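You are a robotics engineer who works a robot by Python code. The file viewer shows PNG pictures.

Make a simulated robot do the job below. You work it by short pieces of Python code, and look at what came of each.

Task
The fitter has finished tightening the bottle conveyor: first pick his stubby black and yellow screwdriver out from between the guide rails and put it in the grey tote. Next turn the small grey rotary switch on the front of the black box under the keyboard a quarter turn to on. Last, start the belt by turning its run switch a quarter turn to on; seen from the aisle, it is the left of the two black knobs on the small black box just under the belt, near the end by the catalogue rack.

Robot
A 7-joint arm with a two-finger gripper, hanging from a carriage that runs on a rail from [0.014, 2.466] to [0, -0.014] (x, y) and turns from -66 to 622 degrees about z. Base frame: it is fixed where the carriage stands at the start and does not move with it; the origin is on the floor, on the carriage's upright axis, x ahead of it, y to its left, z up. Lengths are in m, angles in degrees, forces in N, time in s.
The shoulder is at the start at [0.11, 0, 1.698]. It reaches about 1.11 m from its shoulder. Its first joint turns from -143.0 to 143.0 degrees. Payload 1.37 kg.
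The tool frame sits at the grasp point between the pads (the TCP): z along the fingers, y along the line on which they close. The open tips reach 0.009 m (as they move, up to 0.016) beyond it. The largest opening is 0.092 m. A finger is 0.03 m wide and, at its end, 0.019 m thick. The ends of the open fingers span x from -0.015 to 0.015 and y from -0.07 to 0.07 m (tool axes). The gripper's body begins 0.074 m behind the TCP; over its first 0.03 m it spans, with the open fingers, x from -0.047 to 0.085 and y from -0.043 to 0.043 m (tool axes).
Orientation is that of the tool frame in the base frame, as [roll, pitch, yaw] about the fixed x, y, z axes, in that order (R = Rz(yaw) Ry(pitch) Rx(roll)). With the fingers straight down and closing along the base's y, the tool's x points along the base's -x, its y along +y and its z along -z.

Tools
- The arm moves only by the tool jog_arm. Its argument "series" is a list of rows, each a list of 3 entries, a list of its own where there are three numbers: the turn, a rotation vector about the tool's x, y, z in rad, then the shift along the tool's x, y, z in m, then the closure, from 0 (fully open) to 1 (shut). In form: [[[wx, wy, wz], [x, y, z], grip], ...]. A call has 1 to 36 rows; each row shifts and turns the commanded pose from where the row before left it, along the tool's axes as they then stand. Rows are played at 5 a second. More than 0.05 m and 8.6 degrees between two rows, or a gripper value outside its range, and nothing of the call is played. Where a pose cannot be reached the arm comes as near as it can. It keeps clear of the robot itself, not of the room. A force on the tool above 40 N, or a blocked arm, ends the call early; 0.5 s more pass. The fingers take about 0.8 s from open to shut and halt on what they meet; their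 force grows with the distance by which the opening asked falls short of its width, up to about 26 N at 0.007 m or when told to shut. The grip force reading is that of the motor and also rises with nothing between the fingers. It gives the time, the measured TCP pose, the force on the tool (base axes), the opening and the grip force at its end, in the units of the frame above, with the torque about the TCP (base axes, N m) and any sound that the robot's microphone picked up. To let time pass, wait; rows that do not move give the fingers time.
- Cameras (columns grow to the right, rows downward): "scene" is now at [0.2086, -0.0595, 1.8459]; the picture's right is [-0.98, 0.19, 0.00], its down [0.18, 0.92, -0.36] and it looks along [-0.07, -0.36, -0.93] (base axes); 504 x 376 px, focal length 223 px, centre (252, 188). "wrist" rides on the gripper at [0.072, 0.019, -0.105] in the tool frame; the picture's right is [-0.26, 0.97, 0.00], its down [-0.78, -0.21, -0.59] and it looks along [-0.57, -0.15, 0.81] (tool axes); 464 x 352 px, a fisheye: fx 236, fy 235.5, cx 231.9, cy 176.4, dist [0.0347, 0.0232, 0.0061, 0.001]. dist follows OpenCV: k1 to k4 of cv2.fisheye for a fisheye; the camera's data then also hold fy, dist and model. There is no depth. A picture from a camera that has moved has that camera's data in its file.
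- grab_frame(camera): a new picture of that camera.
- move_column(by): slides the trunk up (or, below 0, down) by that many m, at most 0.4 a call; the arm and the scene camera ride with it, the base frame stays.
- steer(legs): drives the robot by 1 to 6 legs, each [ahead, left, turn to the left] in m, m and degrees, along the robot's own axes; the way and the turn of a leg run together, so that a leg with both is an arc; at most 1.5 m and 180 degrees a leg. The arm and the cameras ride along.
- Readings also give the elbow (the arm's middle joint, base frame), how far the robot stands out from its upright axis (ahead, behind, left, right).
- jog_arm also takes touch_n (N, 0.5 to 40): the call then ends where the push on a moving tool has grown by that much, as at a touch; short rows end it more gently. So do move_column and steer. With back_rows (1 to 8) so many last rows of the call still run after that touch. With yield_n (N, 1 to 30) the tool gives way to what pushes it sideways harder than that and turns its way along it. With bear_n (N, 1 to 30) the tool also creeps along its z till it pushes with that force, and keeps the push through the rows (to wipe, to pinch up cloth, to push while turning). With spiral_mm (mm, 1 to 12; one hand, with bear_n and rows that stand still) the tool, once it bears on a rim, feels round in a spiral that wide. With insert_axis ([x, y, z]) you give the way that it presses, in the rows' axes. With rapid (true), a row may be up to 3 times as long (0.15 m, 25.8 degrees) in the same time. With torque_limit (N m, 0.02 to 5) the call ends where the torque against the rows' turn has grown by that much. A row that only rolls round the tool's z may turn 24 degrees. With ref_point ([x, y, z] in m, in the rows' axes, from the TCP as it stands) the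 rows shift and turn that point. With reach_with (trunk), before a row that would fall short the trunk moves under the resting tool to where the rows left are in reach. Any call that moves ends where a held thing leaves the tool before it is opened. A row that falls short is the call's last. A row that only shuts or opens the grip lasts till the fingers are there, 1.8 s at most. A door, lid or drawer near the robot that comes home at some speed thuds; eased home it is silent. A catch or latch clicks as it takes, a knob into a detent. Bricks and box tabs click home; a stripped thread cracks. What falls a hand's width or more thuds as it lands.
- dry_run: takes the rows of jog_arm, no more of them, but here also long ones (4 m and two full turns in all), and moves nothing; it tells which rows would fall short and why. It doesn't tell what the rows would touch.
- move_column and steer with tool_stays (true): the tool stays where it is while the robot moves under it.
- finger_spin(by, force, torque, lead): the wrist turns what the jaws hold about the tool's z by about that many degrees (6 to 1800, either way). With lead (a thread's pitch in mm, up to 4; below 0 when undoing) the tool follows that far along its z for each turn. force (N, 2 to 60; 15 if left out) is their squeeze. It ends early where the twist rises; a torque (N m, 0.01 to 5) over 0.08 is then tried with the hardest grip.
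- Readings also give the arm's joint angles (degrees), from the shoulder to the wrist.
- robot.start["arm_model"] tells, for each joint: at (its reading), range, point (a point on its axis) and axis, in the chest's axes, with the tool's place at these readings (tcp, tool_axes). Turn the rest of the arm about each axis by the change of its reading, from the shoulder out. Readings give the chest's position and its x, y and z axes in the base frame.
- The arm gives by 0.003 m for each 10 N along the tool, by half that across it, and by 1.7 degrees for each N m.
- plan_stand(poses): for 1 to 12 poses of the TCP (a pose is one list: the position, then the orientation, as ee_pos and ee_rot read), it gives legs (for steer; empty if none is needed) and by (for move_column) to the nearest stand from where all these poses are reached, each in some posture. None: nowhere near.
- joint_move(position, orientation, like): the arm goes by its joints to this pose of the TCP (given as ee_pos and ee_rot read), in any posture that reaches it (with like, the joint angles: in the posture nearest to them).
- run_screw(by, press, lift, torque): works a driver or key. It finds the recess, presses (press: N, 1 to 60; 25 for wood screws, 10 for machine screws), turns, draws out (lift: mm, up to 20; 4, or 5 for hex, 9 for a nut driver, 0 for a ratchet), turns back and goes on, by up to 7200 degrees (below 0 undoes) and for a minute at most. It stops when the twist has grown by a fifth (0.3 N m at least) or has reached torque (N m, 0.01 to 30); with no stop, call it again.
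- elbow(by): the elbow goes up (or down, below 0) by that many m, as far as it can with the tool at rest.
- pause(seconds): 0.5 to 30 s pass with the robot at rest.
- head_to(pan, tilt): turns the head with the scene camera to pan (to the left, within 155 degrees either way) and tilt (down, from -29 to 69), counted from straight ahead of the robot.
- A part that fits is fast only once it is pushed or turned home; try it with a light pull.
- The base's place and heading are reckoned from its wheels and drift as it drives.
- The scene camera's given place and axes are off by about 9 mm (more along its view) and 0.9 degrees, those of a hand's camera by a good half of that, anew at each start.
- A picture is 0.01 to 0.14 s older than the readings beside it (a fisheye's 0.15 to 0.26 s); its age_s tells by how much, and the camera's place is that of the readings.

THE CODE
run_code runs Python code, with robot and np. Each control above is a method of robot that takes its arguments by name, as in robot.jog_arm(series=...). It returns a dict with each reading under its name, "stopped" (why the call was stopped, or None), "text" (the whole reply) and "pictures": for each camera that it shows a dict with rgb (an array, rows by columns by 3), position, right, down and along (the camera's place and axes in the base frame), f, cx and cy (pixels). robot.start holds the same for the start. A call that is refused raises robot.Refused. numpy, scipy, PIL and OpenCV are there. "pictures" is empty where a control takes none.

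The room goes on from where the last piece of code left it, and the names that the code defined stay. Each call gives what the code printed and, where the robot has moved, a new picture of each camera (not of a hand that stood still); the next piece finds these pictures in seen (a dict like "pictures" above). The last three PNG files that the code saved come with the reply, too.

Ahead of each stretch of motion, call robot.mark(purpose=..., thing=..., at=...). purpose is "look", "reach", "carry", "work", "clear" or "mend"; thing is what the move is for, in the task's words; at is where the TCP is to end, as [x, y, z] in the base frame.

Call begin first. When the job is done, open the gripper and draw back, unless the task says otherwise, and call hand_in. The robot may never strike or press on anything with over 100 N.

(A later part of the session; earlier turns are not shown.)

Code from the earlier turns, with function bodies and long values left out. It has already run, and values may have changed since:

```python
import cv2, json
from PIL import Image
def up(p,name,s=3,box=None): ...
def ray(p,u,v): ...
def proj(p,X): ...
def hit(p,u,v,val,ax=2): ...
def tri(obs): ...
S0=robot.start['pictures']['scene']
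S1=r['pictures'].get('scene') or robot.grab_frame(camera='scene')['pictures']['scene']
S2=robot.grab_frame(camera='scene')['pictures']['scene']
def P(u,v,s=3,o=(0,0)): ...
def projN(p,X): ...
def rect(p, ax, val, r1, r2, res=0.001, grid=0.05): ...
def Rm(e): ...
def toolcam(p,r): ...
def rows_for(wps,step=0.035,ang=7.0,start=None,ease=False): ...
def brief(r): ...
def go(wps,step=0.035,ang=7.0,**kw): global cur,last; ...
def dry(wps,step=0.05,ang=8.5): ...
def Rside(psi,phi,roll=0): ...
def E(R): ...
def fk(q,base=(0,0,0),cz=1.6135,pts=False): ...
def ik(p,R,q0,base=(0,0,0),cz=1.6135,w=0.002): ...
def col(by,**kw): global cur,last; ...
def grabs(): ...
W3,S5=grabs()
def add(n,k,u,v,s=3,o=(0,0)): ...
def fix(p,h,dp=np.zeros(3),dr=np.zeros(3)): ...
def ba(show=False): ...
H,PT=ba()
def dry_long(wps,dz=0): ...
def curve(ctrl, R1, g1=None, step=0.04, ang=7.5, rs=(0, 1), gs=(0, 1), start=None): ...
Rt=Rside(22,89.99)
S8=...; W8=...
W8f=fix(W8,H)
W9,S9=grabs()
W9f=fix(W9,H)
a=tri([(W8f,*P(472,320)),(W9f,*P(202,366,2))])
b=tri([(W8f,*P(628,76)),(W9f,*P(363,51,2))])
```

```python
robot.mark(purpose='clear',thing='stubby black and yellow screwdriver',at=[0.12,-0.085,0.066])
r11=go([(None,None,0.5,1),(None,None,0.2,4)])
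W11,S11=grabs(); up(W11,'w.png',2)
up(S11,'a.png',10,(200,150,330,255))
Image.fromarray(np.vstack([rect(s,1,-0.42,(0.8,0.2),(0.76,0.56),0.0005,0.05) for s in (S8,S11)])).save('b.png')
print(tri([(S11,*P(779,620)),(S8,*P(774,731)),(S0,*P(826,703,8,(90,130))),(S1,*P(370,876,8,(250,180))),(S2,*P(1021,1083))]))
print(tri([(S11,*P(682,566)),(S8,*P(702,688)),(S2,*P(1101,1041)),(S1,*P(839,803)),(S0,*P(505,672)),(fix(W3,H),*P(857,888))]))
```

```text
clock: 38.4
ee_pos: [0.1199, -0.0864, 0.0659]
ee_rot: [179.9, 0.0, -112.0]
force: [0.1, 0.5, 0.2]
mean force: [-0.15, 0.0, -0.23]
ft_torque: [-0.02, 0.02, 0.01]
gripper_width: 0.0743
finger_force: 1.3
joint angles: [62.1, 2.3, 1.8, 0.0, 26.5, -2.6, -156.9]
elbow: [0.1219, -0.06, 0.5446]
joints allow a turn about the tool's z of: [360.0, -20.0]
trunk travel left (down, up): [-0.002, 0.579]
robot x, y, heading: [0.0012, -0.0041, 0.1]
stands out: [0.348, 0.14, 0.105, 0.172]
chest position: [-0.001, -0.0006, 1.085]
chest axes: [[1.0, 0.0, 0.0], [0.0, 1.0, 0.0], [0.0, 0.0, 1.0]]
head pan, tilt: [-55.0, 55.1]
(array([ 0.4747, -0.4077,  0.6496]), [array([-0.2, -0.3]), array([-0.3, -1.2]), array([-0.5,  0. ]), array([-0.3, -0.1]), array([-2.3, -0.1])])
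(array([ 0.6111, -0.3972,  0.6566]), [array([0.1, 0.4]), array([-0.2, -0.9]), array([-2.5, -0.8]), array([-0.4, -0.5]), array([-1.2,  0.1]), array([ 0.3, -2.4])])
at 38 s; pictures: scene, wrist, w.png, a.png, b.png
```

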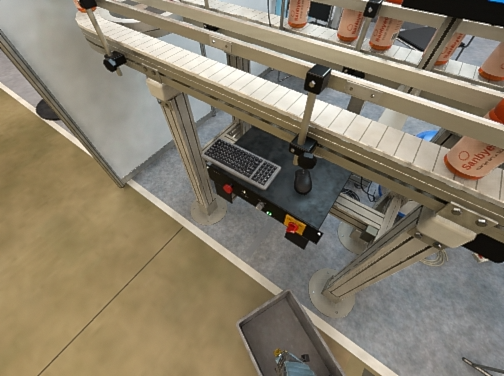

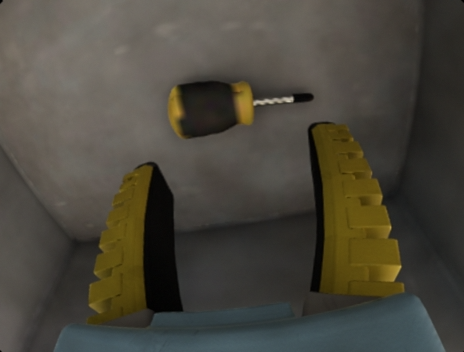

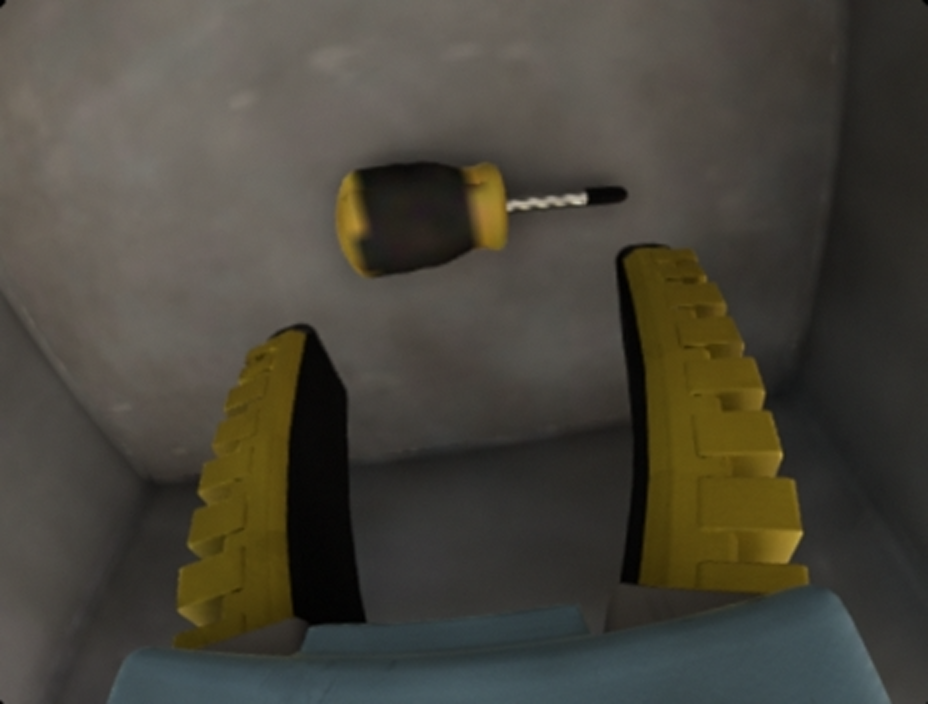

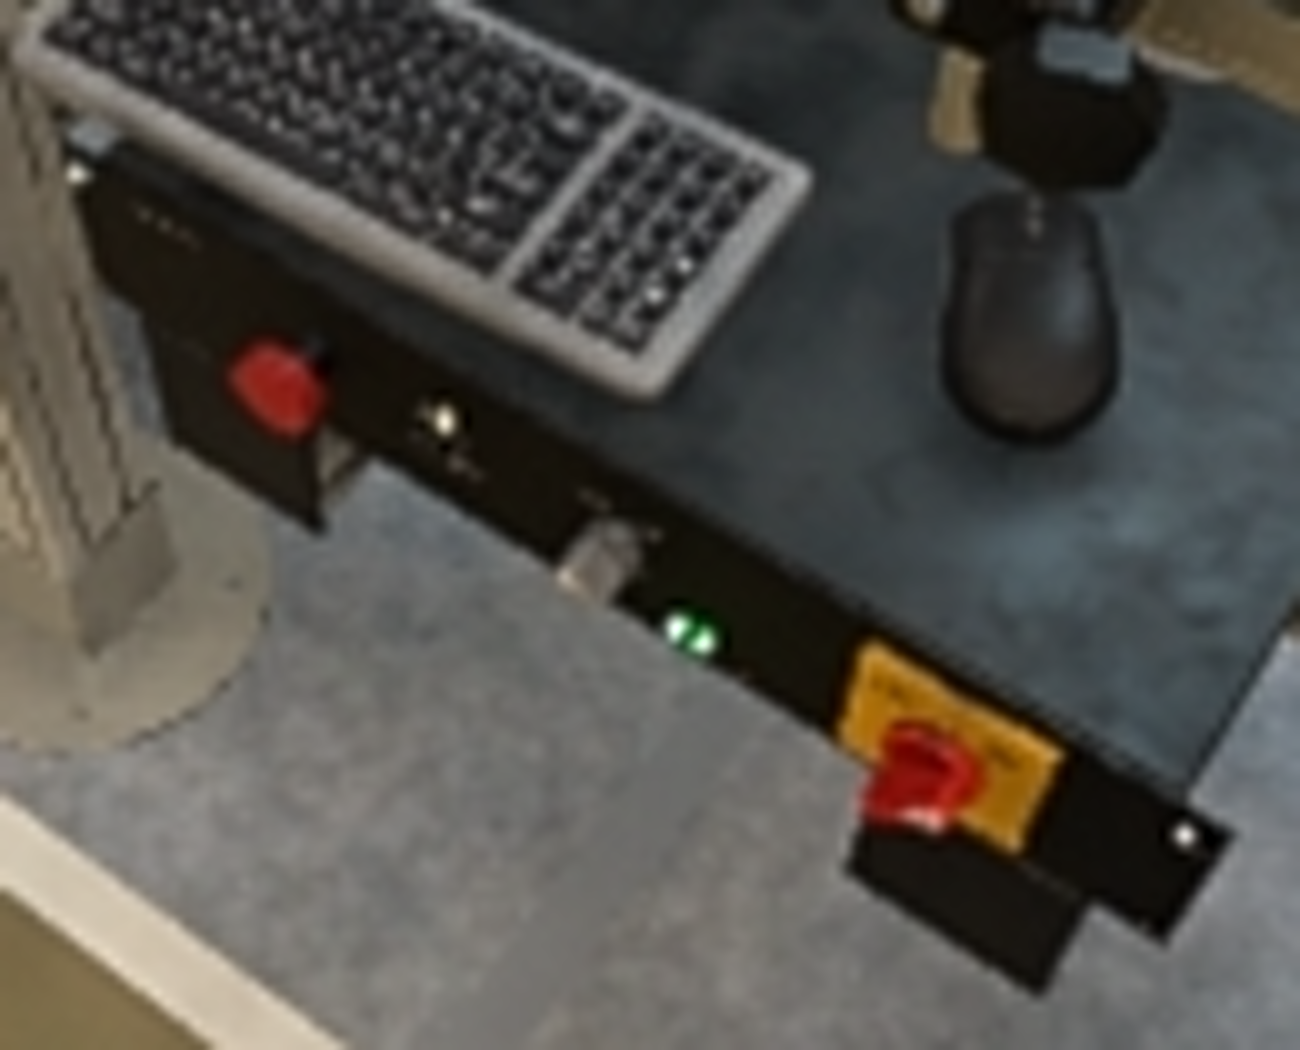

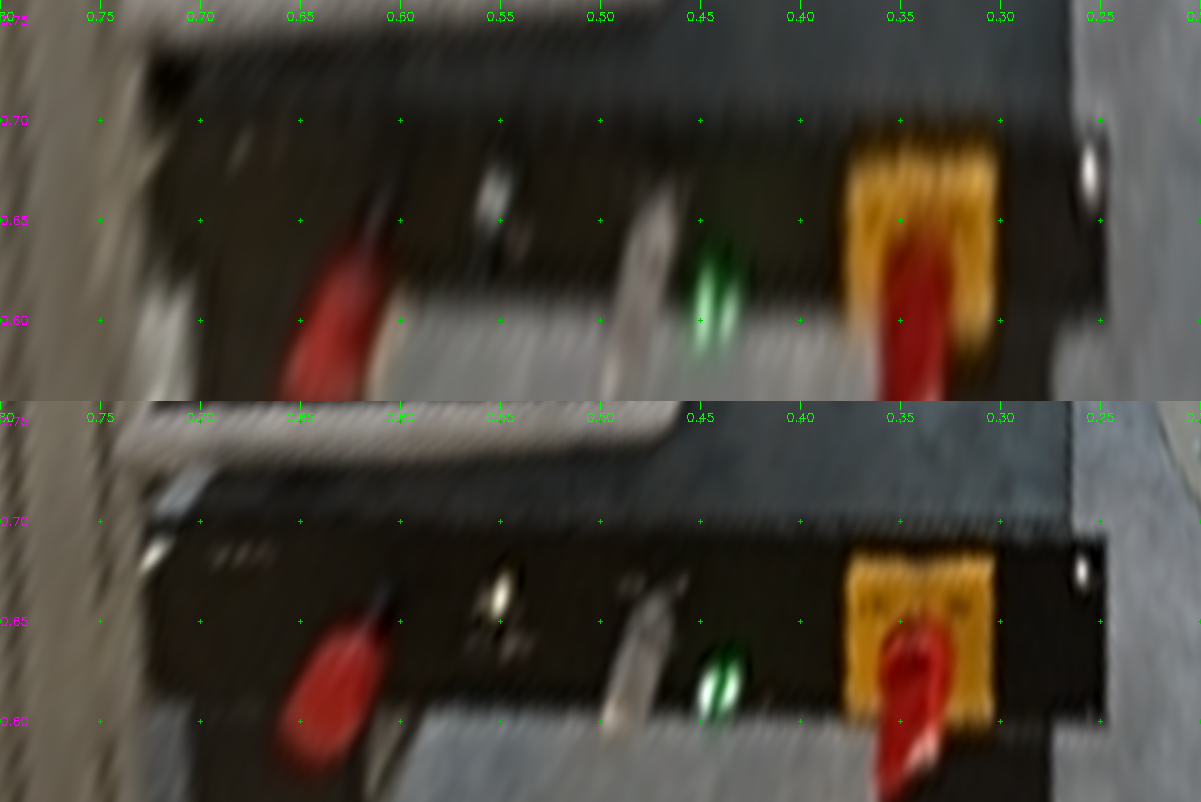

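```python
robot.mark(purpose='look',thing='run switch',at=[0.12,-0.085,0.066])
robot.head_to(pan=-110,tilt=48)
S12=robot.grab_frame(camera='scene')['pictures']['scene']; up(S12,'s.png')
print({k:v for k,v in S12.items() if k!='rgb'})
```

```text
{'position': array([ 0.1902, -0.0821,  1.3452]), 'right': array([-0.9401,  0.3408,  0.    ]), 'down': array([ 0.2534,  0.699 , -0.6687]), 'along': array([-0.2279, -0.6286, -0.7436]), 'f': 222.9, 'cx': 252.0, 'cy': 188.0, 'age_s': 0.043}
at 40 s; pictures: scene, wrist, s.png
```

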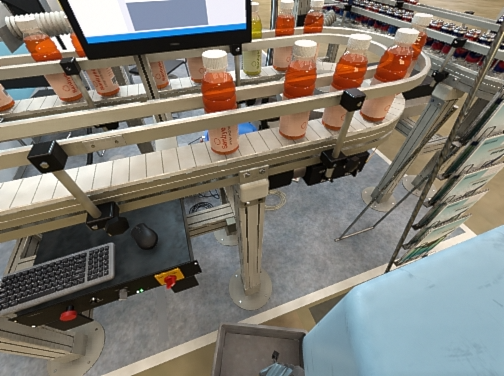

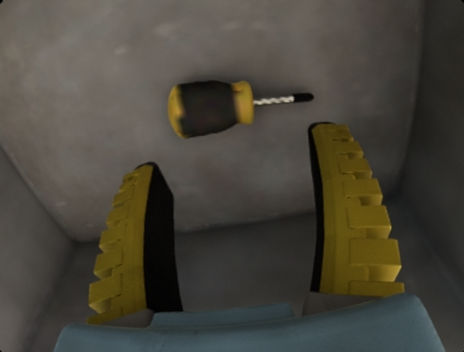

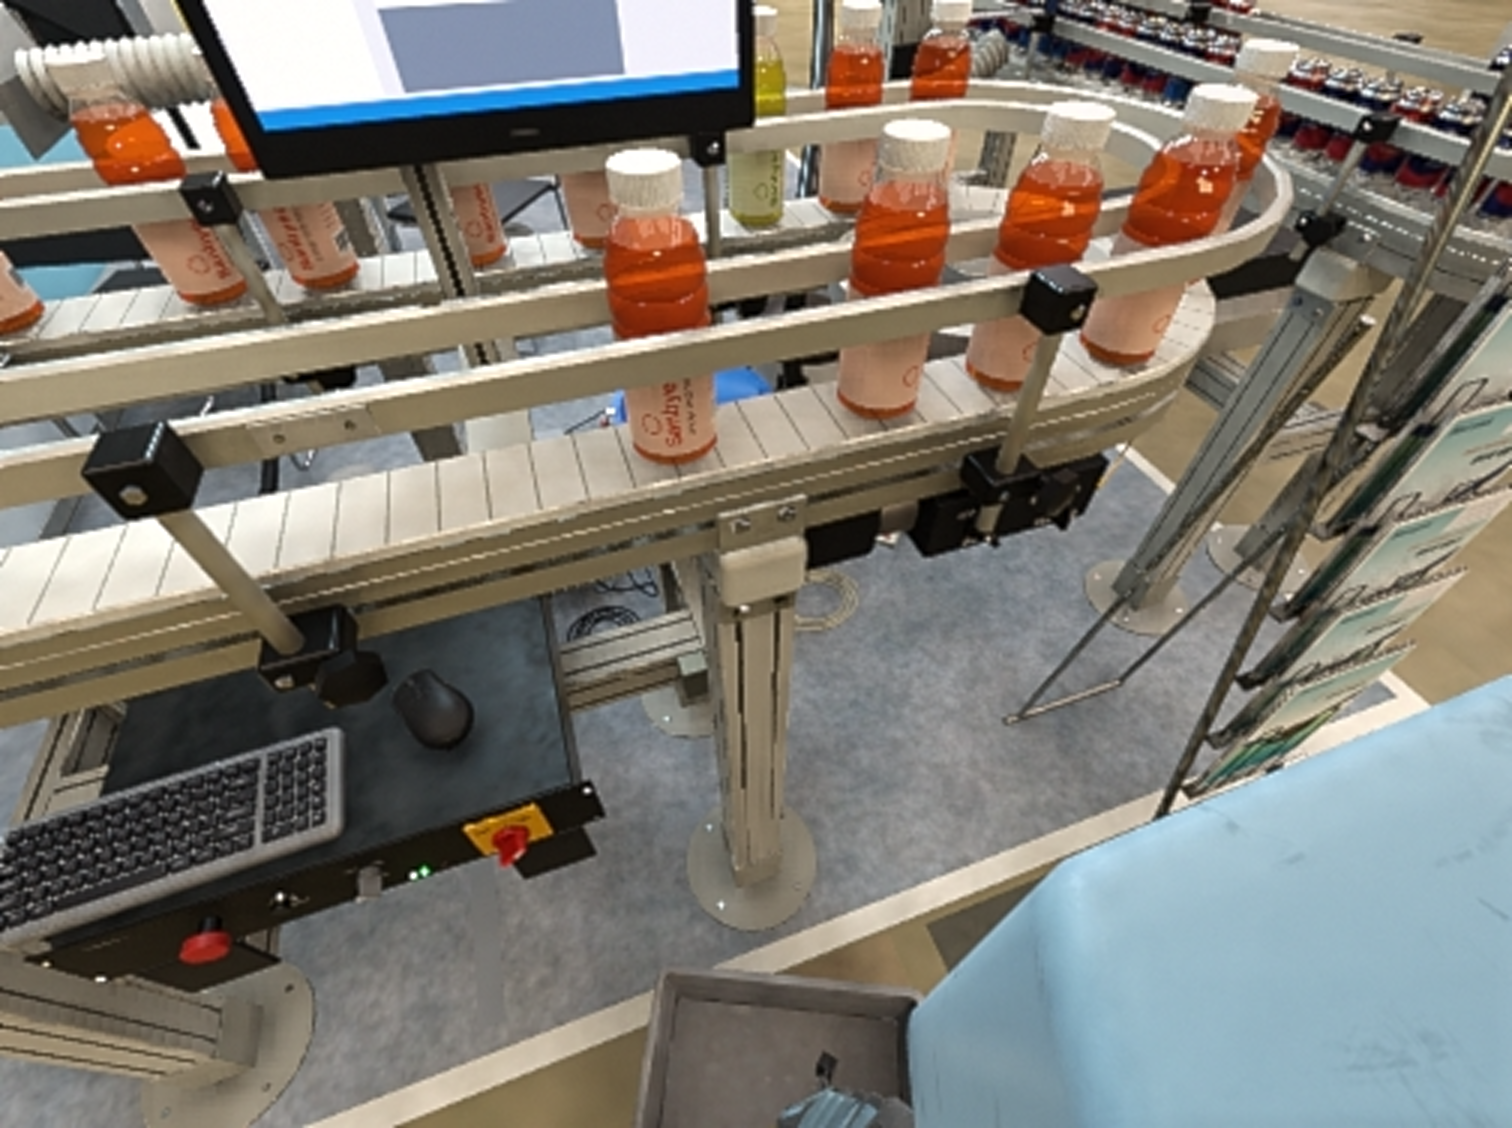

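```python
def gam(p,g=0.5):
    q=dict(p); q['rgb']=(255*(p['rgb']/255.)**g).astype('uint8'); return q
up(gam(S12),'a.png',14,(295,135,380,200)); up(gam(S0),'b.png',14,(290,135,360,190)); up(gam(S8),'c.png',12,(410,285,504,365))
```

```text
at 40 s; pictures: a.png, b.png, c.png
```

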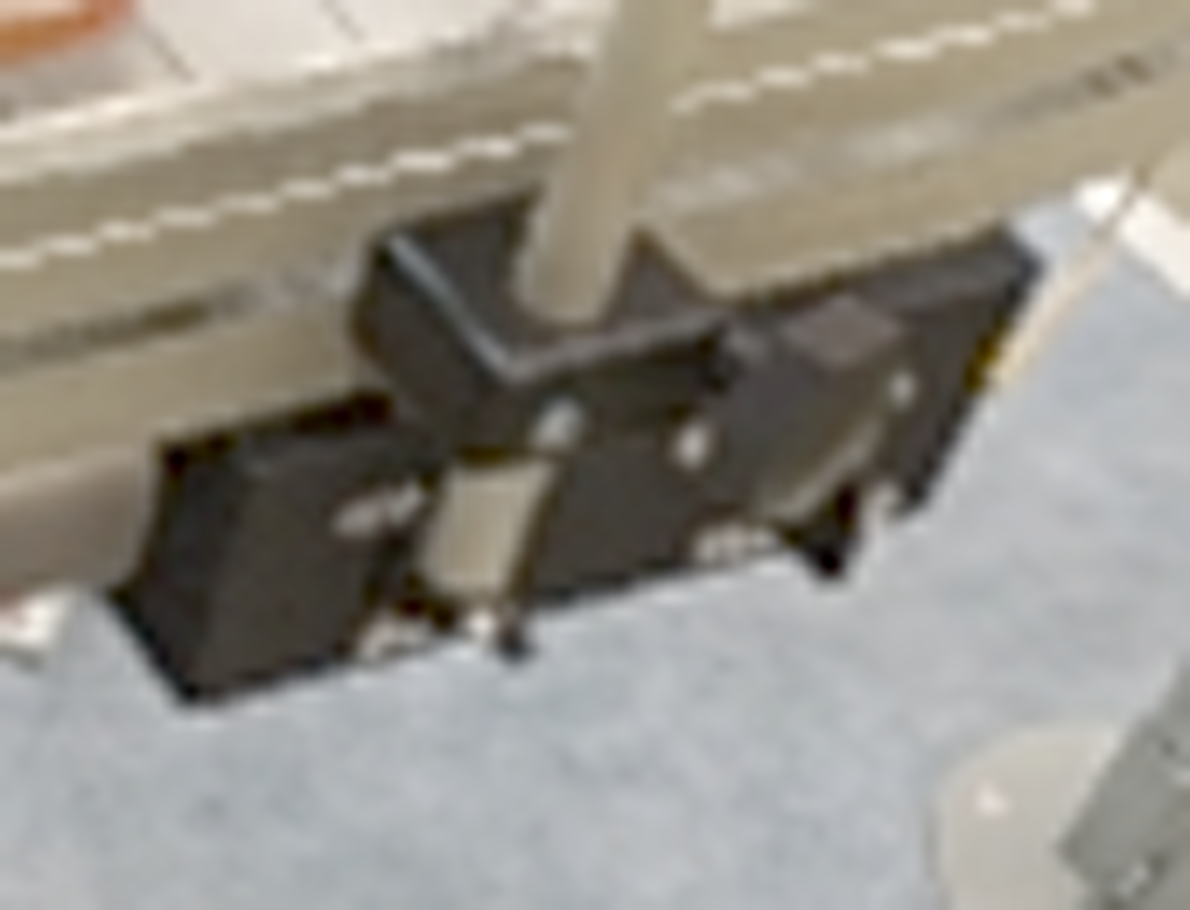

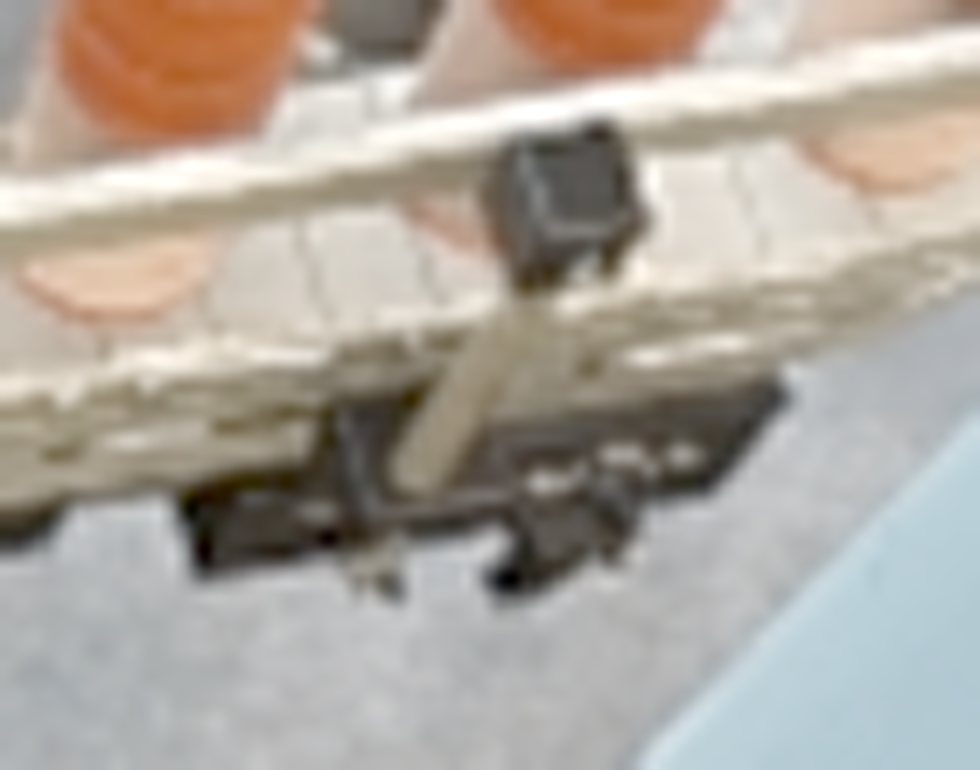

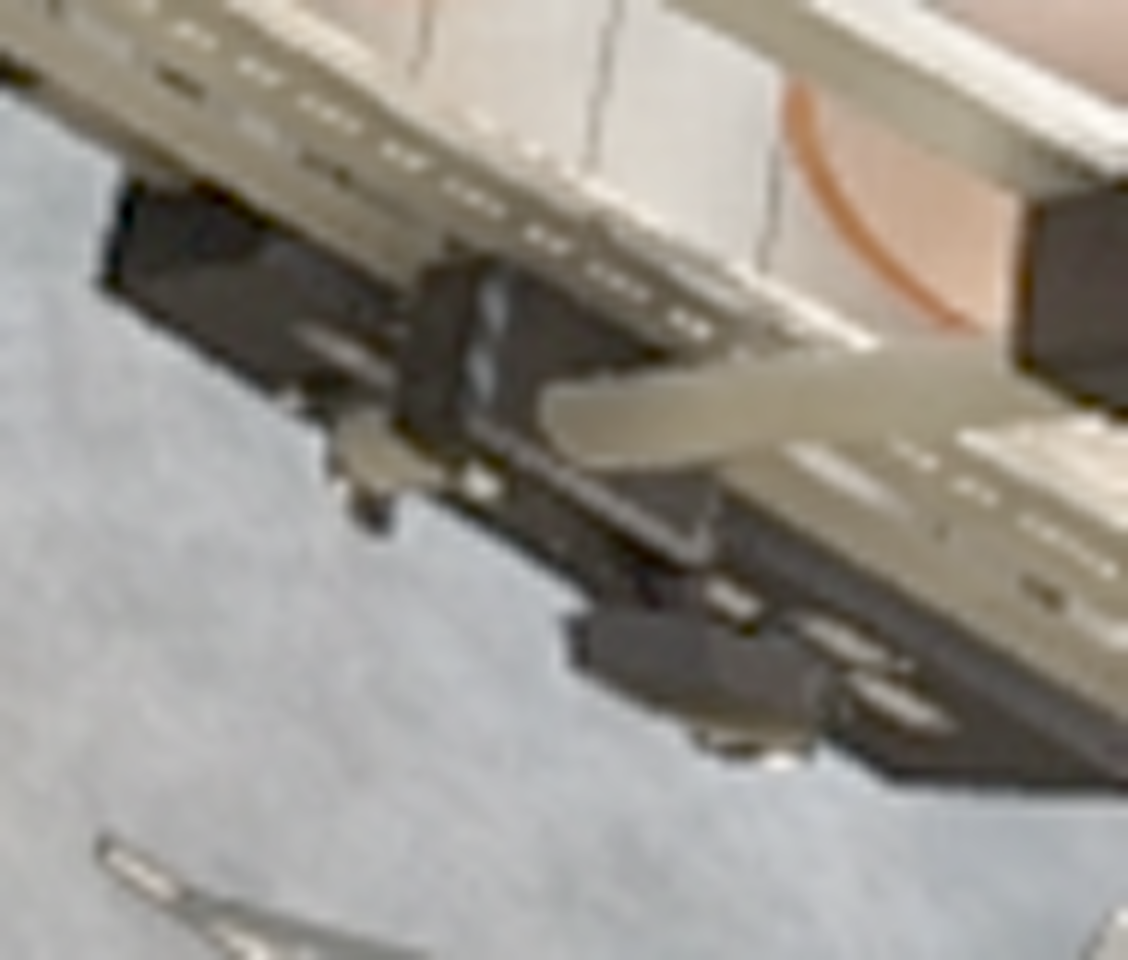

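```python
A=lambda u,v:(S12,)+P(u,v,14,(295,135)); B=lambda u,v:(S0,)+P(u,v,14,(290,135)); C=lambda u,v:(S8,)+P(u,v,12,(410,285))
print('box BL',tri([A(190,705),B(197,578),C(98,282)]))
print('box BR',tri([A(925,508),B(712,492),C(885,780)]))
print('box TR',tri([A(1040,268),B(790,400)]))
print('knob tip',tri([A(515,648),B(393,590),C(378,522)]))
print('post end',tri([A(462,580),B(372,560),C(355,450)]))
print('star',tri([A(810,420),B(565,535),C(700,670)]))
print('rack',hit(S12,*P(1007,721),0),hit(S12,*P(1120,683),0),hit(S12,*P(1160,818),0),hit(S12,*P(1160,818),0.1))
for y in (-0.3,-0.35,-0.4): print(hit(S12,*P(1160,818),y,1),hit(S12,*P(1300,520),y,1),hit(S12,*P(1500,110),y,1))
def poses(c,rolls): return [list(np.array(c)+[0,dy,0])+E(Rside(0,0.01,r)) for r in rolls for dy in (0,0.1)]
for nm,c in (('grey',[0.472,-0.40,0.65]),('run',[-0.2,-0.42,0.89])):
    print(nm,robot.plan_stand(poses=poses(c,(-45,0,45)))['text'])
print(robot.plan_stand(poses=poses([0.472,-0.40,0.65],(-45,0,45))+poses([-0.2,-0.42,0.89],(-45,0,45)))['text'])
```

```text
box BL (array([-0.1254, -0.4557,  0.8498]), [array([-0.2, -0.1]), array([ 0.1, -0.1]), array([-0.3,  0.3])])
box BR (array([-0.3121, -0.4517,  0.8514]), [array([-0.5, -0.1]), array([0.1, 0.1]), array([0.3, 0.3])])
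box TR (array([-0.3124, -0.4519,  0.921 ]), [array([-0.2, -0.1]), array([0.1, 0.1])])
knob tip (array([-0.1822, -0.428 ,  0.875 ]), [array([ 0.1, -0.2]), array([ 0.3, -0. ]), array([-0.9, -0.4])])
post end (array([-0.169 , -0.4346,  0.8915]), [array([0.1, 0.2]), array([-0.3, -0.1]), array([0.4, 0.3])])
star (array([-0.2114, -0.4084,  0.9451]), [array([-0.5,  0.1]), array([0. , 0.3]), array([0.7, 0. ])])
rack [-0.5877 -0.5877  0.    ] [-0.8926 -0.5821  0.    ] [-0.7527 -0.2964  0.    ] [-0.6827 -0.2804  0.1   ]
[-0.7687 -0.3    -0.0227] [-0.3606 -0.3     0.9636] [-0.2437 -0.3     1.2585]
[-0.9887 -0.35   -0.3366] [-0.487 -0.35   0.876] [-0.3433 -0.35    1.2386]
[-1.2087 -0.4    -0.6505] [-0.6134 -0.4     0.7885] [-0.4429 -0.4     1.2187]
grey legs: []
by: 0.0
run legs: [[0.0008, 0.1443, 0.0]]
by: 0.0
legs: [[0.0008, 0.1443, 0.0]]
by: 0.0
at 40 s; pictures: scene, wrist
```

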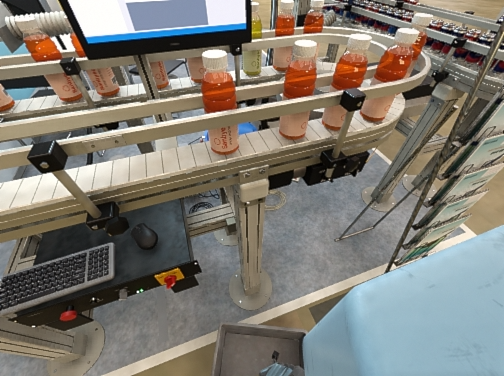

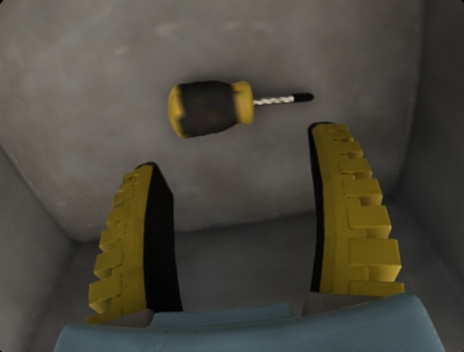

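```python
Rk=Rside(0,0.001,-45)
wp=curve([[0.12,-0.086,0.45],[0.472,-0.15,0.62],[0.472,-0.31,0.65]],Rk,0.55,rs=(0.25,0.95),gs=(0.3,0.9))
print(len(wp)); 
dry(wp)
d=rows_for(wp,0.05,8.5)[0]
print(robot.dry_run(series=d+[[[0,0,0],[0,0,0.095],0.5],[[0,0,np.pi/2],[0,0,0],0.5]])['text'])
```

```text
23
every row is in reach
every row is in reach
at 40 s; pictures: scene, wrist
```

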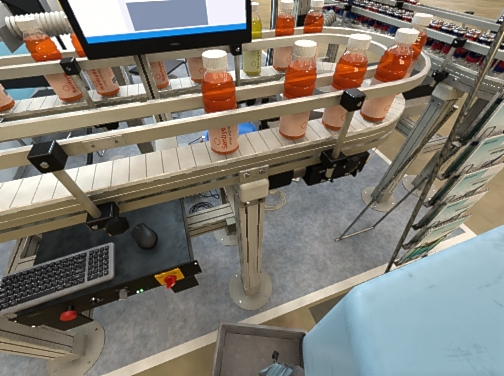

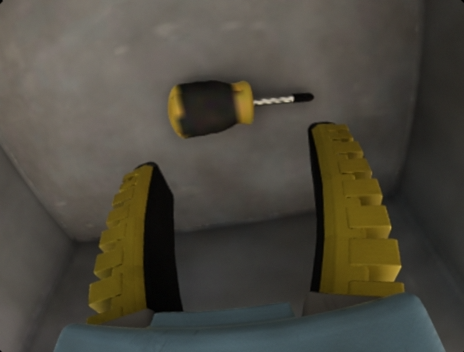

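```python
robot.mark(purpose='reach',thing='small grey rotary switch',at=[0.472,-0.405,0.65])
ra=go(wp[:7],step=0.06,ang=8.5)
if ra['stopped'] is None and ra['elbow'][1]>-0.12:
    wp2=curve([[0.22,-0.10,0.5],[0.472,-0.15,0.63],[0.472,-0.31,0.65]],Rk,0.55,rs=(0,0.95),gs=(0,0.9))
    d=dry(wp2)
    if 'every row' in d['text']:
        r13=go(wp2,step=0.05,ang=8.5); W13,S13=grabs(); up(gam(W13,0.7),'w.png')
```

```text
clock: 43.9
ee_pos: [0.14, -0.0894, 0.3036]
ee_rot: [178.8, -4.8, -109.4]
force: [-1.1, 0.4, 0.6]
ft_torque: [0.02, -0.02, 0.02]
gripper_width: 0.0743
finger_force: 1.5
joint angles: [59.6, -14.5, -1.4, 31.1, -6.4, -26.3, -131.0]
elbow: [0.0526, 0.117, 0.6374]
joints allow a turn about the tool's z of: [360.0, -210.0]
trunk travel left (down, up): [-0.002, 0.579]
robot x, y, heading: [0.0012, -0.0041, 0.1]
stands out: [0.312, 0.14, 0.261, 0.168]
chest position: [-0.0011, -0.0004, 1.0851]
chest axes: [[1.0, 0.0, -0.0001], [0.0, 1.0, 0.0002], [0.0001, -0.0002, 1.0]]
head pan, tilt: [-109.9, 48.0]
every row is in reach
clock: 49.1
ee_pos: [0.4721, -0.3124, 0.6504]
ee_rot: [90.3, -45.2, 0.1]
force: [-0.5, 1.2, -0.1]
ft_torque: [0.0, -0.04, 0.02]
gripper_width: 0.0415
finger_force: 2.3
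joint angles: [11.3, 0.0, -8.2, 24.3, -104.7, -25.5, -142.0]
elbow: [0.2666, 0.0359, 0.6276]
joints allow a turn about the tool's z of: [310.0, -30.0]
trunk travel left (down, up): [-0.002, 0.579]
robot x, y, heading: [0.0012, -0.0041, 0.1]
stands out: [0.529, 0.14, 0.111, 0.329]
chest position: [-0.001, -0.0007, 1.0852]
chest axes: [[1.0, 0.0, 0.0], [0.0, 1.0, -0.0001], [0.0, 0.0001, 1.0]]
head pan, tilt: [-109.9, 48.0]
at 49 s; pictures: scene, wrist, w.png
```

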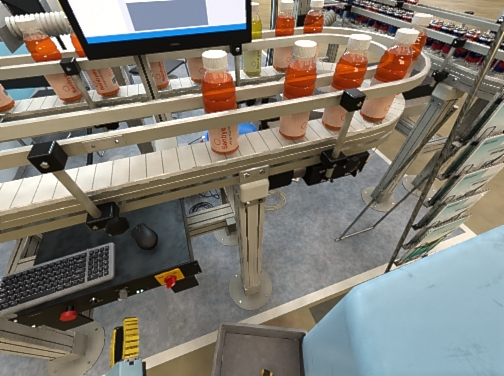

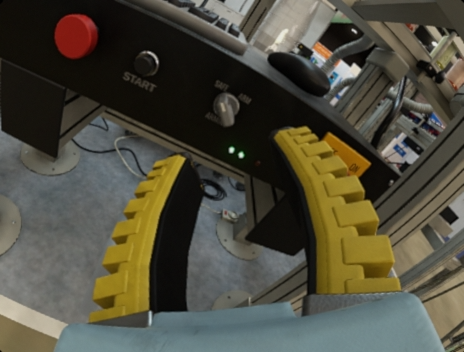

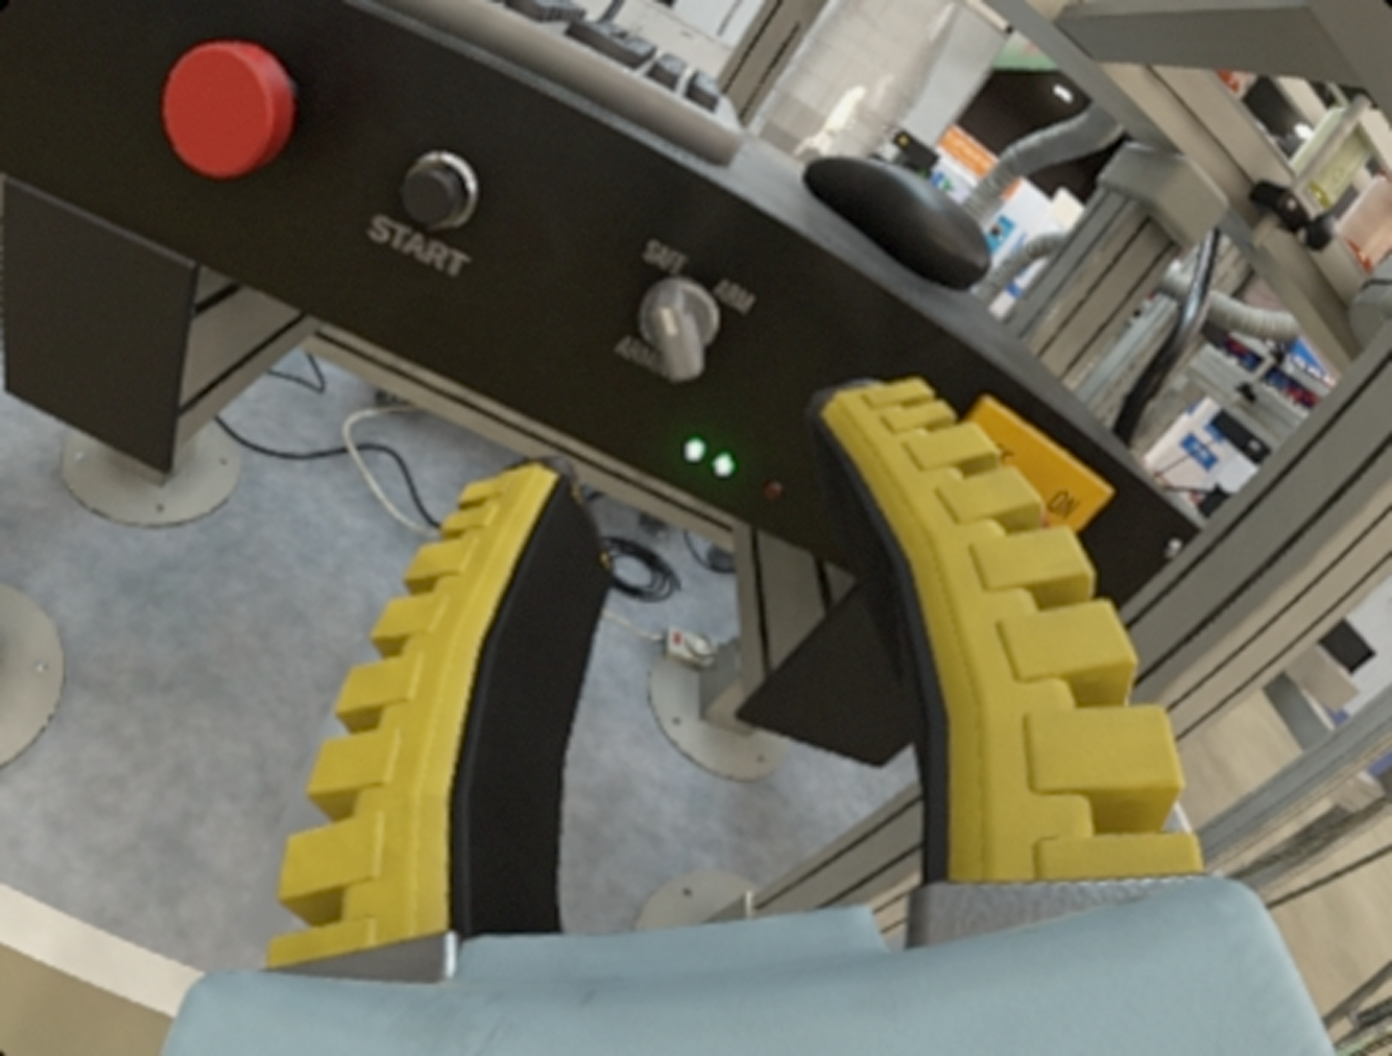

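```python
def avg(cam,n=6):
    ps=[robot.grab_frame(camera=cam)['pictures'][cam] for _ in range(n)]; q=dict(ps[-1]); q['rgb']=np.mean([p['rgb'] for p in ps],0).round().astype('uint8'); return q
W13=avg('wrist'); W13f=fix(W13,H)
print('led1',tri([(W13f,*P(694,449)),(S11,*P(677,630,10,(200,150))),(S12,*P(414,875))]))
print('led2',tri([(W13f,*P(723,465)),(S11,*P(706,641,10,(200,150))),(S12,*P(425,871))]))
print('ytl',tri([(W13f,*P(984,396)),(S11,*P(868,642,10,(200,150))),(S12,*P(463,823))]))
print('ytr',tri([(W13f,*P(1113,492)),(S11,*P(1063,755,10,(200,150))),(S12,*P(538,803))]))
print('estop',tri([(W13f,*P(226,110)),(fix(W3,H),*P(857,888))]))
print('start',tri([(W13f,*P(436,190)),(fix(W3,H),*P(911,820))]))
Image.fromarray(rect(gam(W13f,0.6),1,-0.423,(0.58,0.40),(0.71,0.59),0.00015,0.01)).save('b.png')
up(gam(W13,0.6),'a.png',14,(195,72,265,140))
```

```text
led1 (array([ 0.4496, -0.4198,  0.6102]), [array([1.5, 2.4]), array([-0.9, -0.1]), array([-0., -1.])])
led2 (array([ 0.4383, -0.4211,  0.6097]), [array([1.1, 1.6]), array([-1. ,  0.2]), array([ 0.2, -1.3])])
ytl (array([ 0.3773, -0.4208,  0.6788]), [array([0.5, 0.7]), array([-0.5, -0.4]), array([ 0.5, -0.2])])
ytr (array([ 0.3048, -0.4184,  0.6789]), [array([0.4, 0.4]), array([-0.7,  0.3]), array([ 0.2, -0.9])])
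estop (array([ 0.616 , -0.3924,  0.6577]), [array([2.3, 0.2]), array([-0.4,  0.9])])
start (array([ 0.5584, -0.4099,  0.655 ]), [array([0.7, 0.1]), array([-0.2,  0.3])])
at 49 s; pictures: b.png, a.png
```

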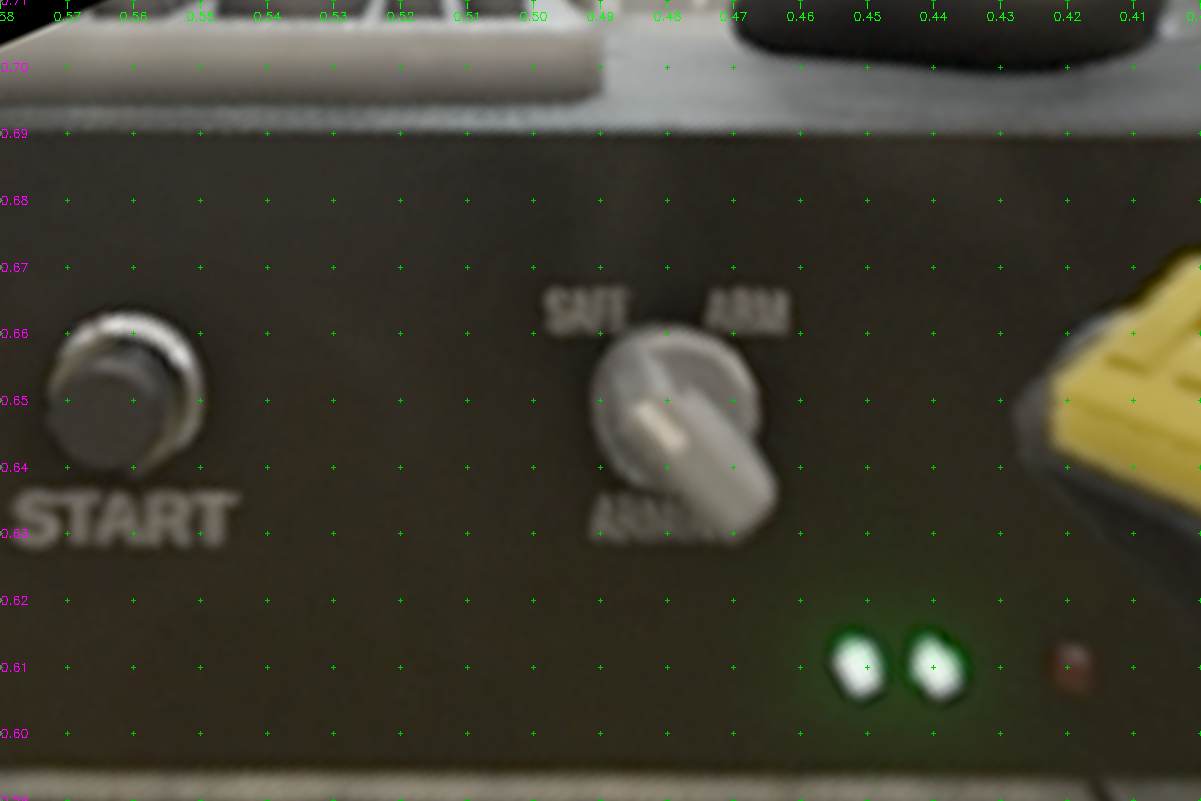

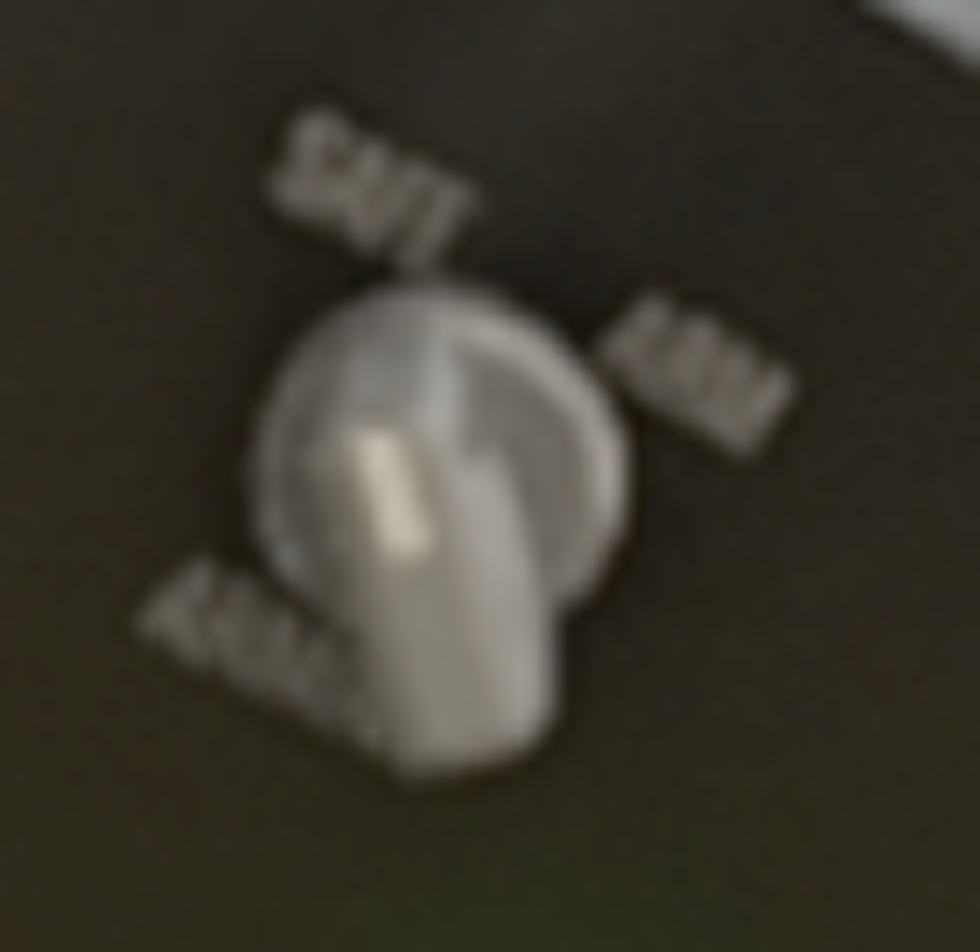

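```python
r14=go(curve([[0.479,-0.372,0.648]],Rk,0.6,step=0.03),step=0.05)
W14=avg('wrist'); W14f=fix(W14,H)
Image.fromarray(rect(gam(W14f,0.6),1,-0.423,(0.58,0.40),(0.71,0.59),0.00015,0.01)).save('b.png')
u,v=proj(W14f,[0.479,-0.415,0.648]); o14=(int(u)-45,int(v)-42); print(o14)
up(gam(W14,0.6),'a.png',11,(o14[0],o14[1],o14[0]+90,o14[1]+90))
def ncc_depth(p1,p2,r1,r2,ys,res=0.0004):
    out=[]
    for y in ys:
        a=cv2.cvtColor(rect(p1,1,y,r1,r2,res,0),cv2.COLOR_RGB2GRAY).astype('f4'); b=cv2.cvtColor(rect(p2,1,y,r1,r2,res,0),cv2.COLOR_RGB2GRAY).astype('f4')
        out.append(np.corrcoef(a.ravel(),b.ravel())[0,1])
    return ys[int(np.argmax(out))],max(out)
ys=np.arange(-0.44,-0.41,0.0005)
print(ncc_depth(W13f,W14f,(0.505,0.455),(0.672,0.661),ys),ncc_depth(W13f,W14f,(0.585,0.54),(0.638,0.622),ys),ncc_depth(W13f,W14f,(0.46,0.43),(0.62,0.60),ys))
```

```text
clock: 50.7
ee_pos: [0.479, -0.3703, 0.6475]
ee_rot: [90.0, -44.9, 0.0]
force: [0.7, 0.2, -0.2]
ft_torque: [-0.01, -0.01, -0.02]
gripper_width: 0.0377
finger_force: 2.5
joint angles: [19.6, 1.1, -6.7, 23.2, -101.1, -23.3, -141.6]
elbow: [0.2822, -0.0029, 0.6234]
joints allow a turn about the tool's z of: [310.0, -30.0]
trunk travel left (down, up): [-0.002, 0.579]
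robot x, y, heading: [0.0012, -0.0041, 0.1]
stands out: [0.536, 0.14, 0.1, 0.387]
chest position: [-0.0009, -0.0005, 1.0845]
chest axes: [[1.0, 0.0, 0.0001], [0.0, 1.0, 0.0001], [-0.0001, -0.0001, 1.0]]
head pan, tilt: [-109.9, 48.0]
(188, 95)
(np.float64(-0.423), np.float64(0.5731385118271541)) (np.float64(-0.41), np.float64(0.775469356165083)) (np.float64(-0.41), np.float64(0.7356504939564352))
at 51 s; pictures: scene, wrist, b.png, a.png
```

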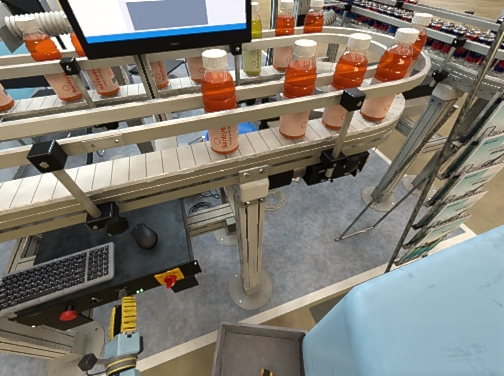

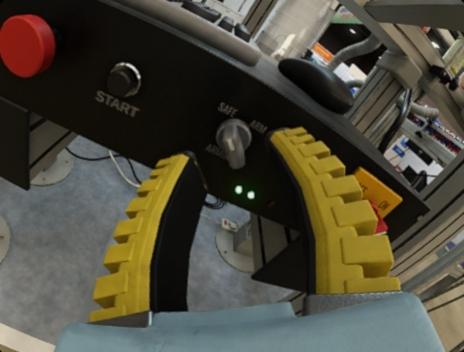

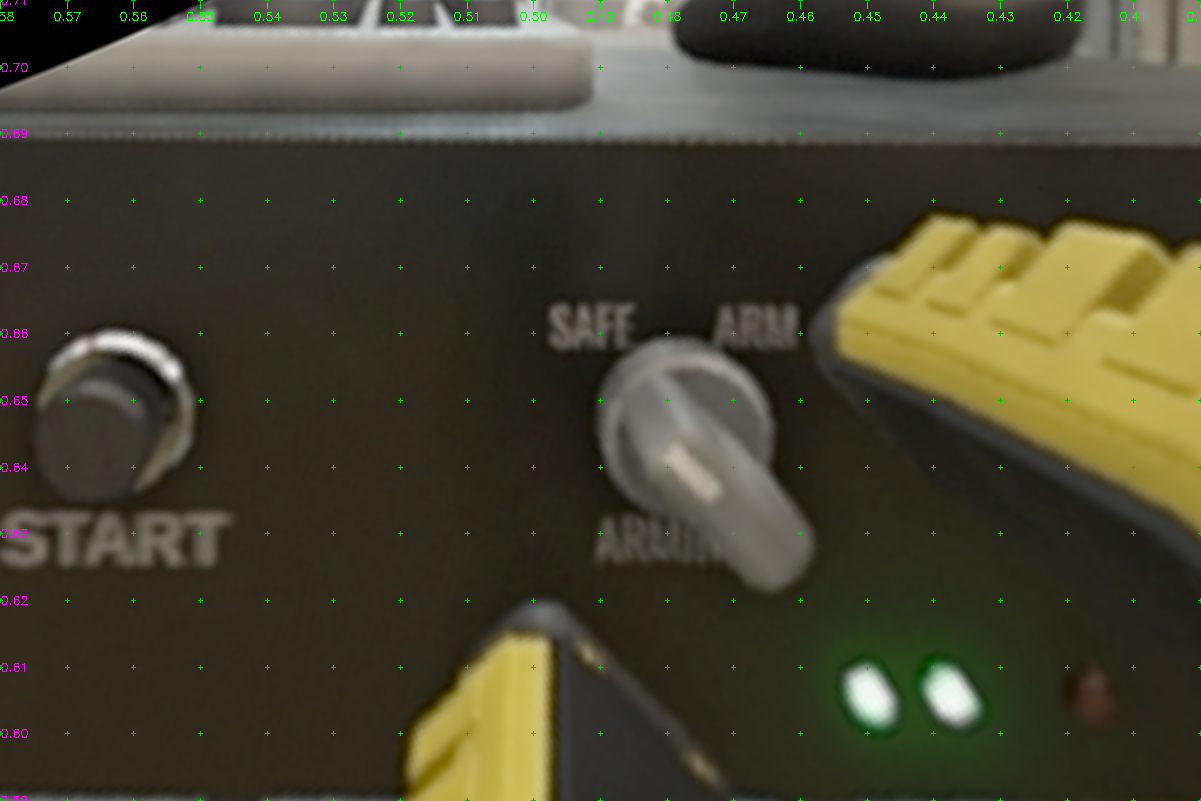

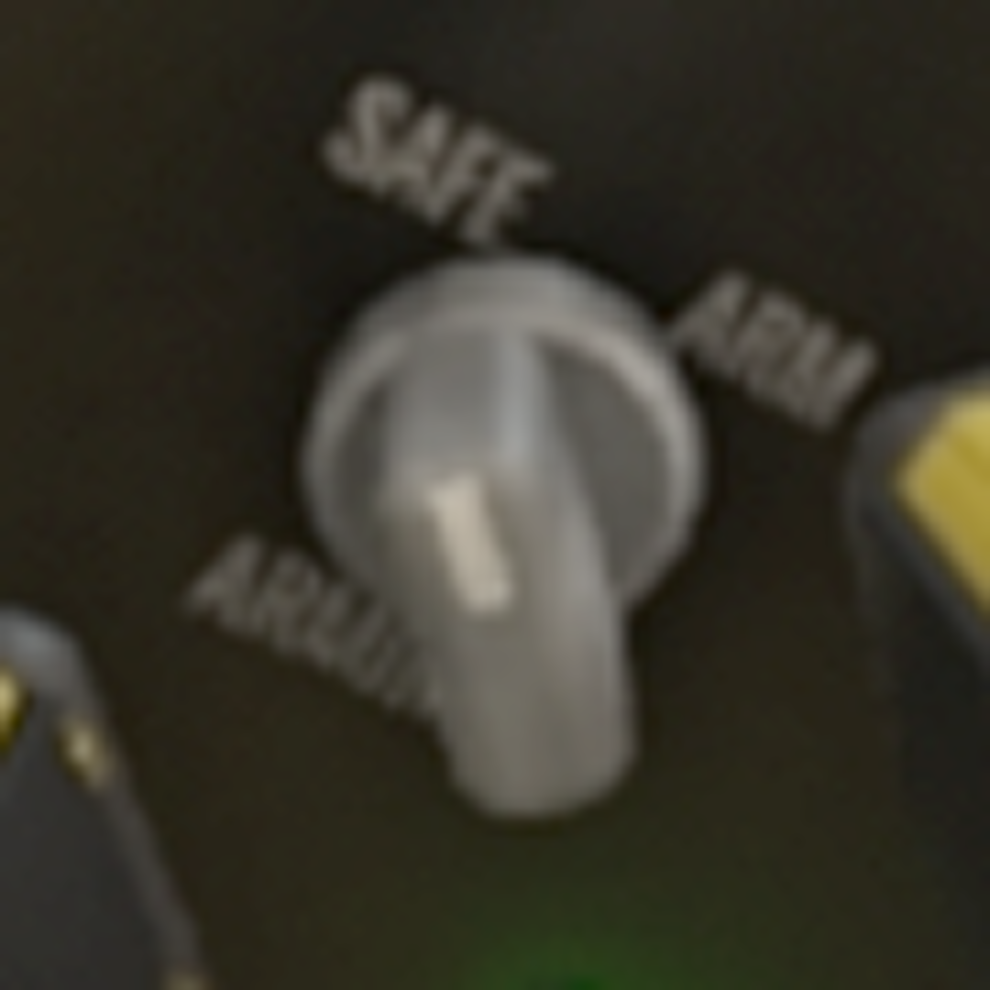

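```python
for w,r in((W13,r13),(W14,r14)): print(w['position'],toolcam(w,r)['position'])
def R2px(p,y,px,py,r1=(0.58,0.40),r2=(0.71,0.59),res=0.00015): return proj(p,[r1[0]-px*res,y,r2[0]-py*res])
M={'SAFE':((588,311),(592,327)),'ARM':((748,312),(756,328)),'START':((125,519),(115,539)),'led1':((859,668),(871,694)),'led2':((937,668),(951,694)),'red':((1072,668),(1089,694)),'mark':((661,425),(691,471)),'A':((603,519),(609,540)),'btn':((106,414),(91,443))}
for n,(a,b) in M.items():
    print(n,tri([(W13f,*R2px(W13f,-0.423,*a)),(W14f,*R2px(W14f,-0.423,*b))]))
print('btn3',tri([(W13f,*R2px(W13f,-0.423,106,414)),(fix(W3,H),*P(911,822))]),tri([(W14f,*R2px(W14f,-0.423,91,443)),(fix(W3,H),*P(911,822))]))
S14=avg('scene')
Image.fromarray(np.hstack([rect(gam(p,0.6),2,0.648,(0.66,0.40),(-0.47,-0.30),0.0004,0.02) for p in (S14,fix(W3,H))])).save('a.png')
up(gam(S14,0.7),'b.png',14,(95,275,160,345))
```

```text
[ 0.5089 -0.2065  0.7167] [ 0.0731  0.0199 -0.1059]
[ 0.5153 -0.2651  0.7126] [ 0.0717  0.0205 -0.1052]
SAFE (array([ 0.4938, -0.4048,  0.6673]), [array([-0.7,  0.2]), array([ 1. , -0.3])])
ARM (array([ 0.4711, -0.4083,  0.6661]), [array([-0.7,  0.4]), array([ 1. , -0.5])])
START (array([ 0.5562, -0.4017,  0.6404]), [array([-0.1, -0.1]), array([0.1, 0.1])])
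led1 (array([ 0.4561, -0.4069,  0.6173]), [array([-0.6,  0.1]), array([ 0.7, -0.2])])
led2 (array([ 0.4451, -0.4074,  0.617 ]), [array([-0.6,  0.2]), array([ 0.8, -0.2])])
red (array([ 0.4259, -0.4084,  0.6165]), [array([-0.6,  0.2]), array([ 0.8, -0.3])])
mark (array([ 0.4872, -0.3806,  0.6595]), [array([-0.8,  0.2]), array([ 1.1, -0.3])])
A (array([ 0.4917, -0.4045,  0.6391]), [array([-0.5,  0. ]), array([ 0.6, -0.1])])
btn (array([ 0.5552, -0.3888,  0.6585]), [array([0.1, 0.1]), array([-0.2, -0.2])])
btn3 (array([ 0.5594, -0.4091,  0.6526]), [array([1.4, 0.2]), array([-0.3,  0.5])]) (array([ 0.5597, -0.409 ,  0.6505]), [array([3.2, 0.1]), array([-0.5,  0.9])])
at 51 s; pictures: a.png, b.png
```

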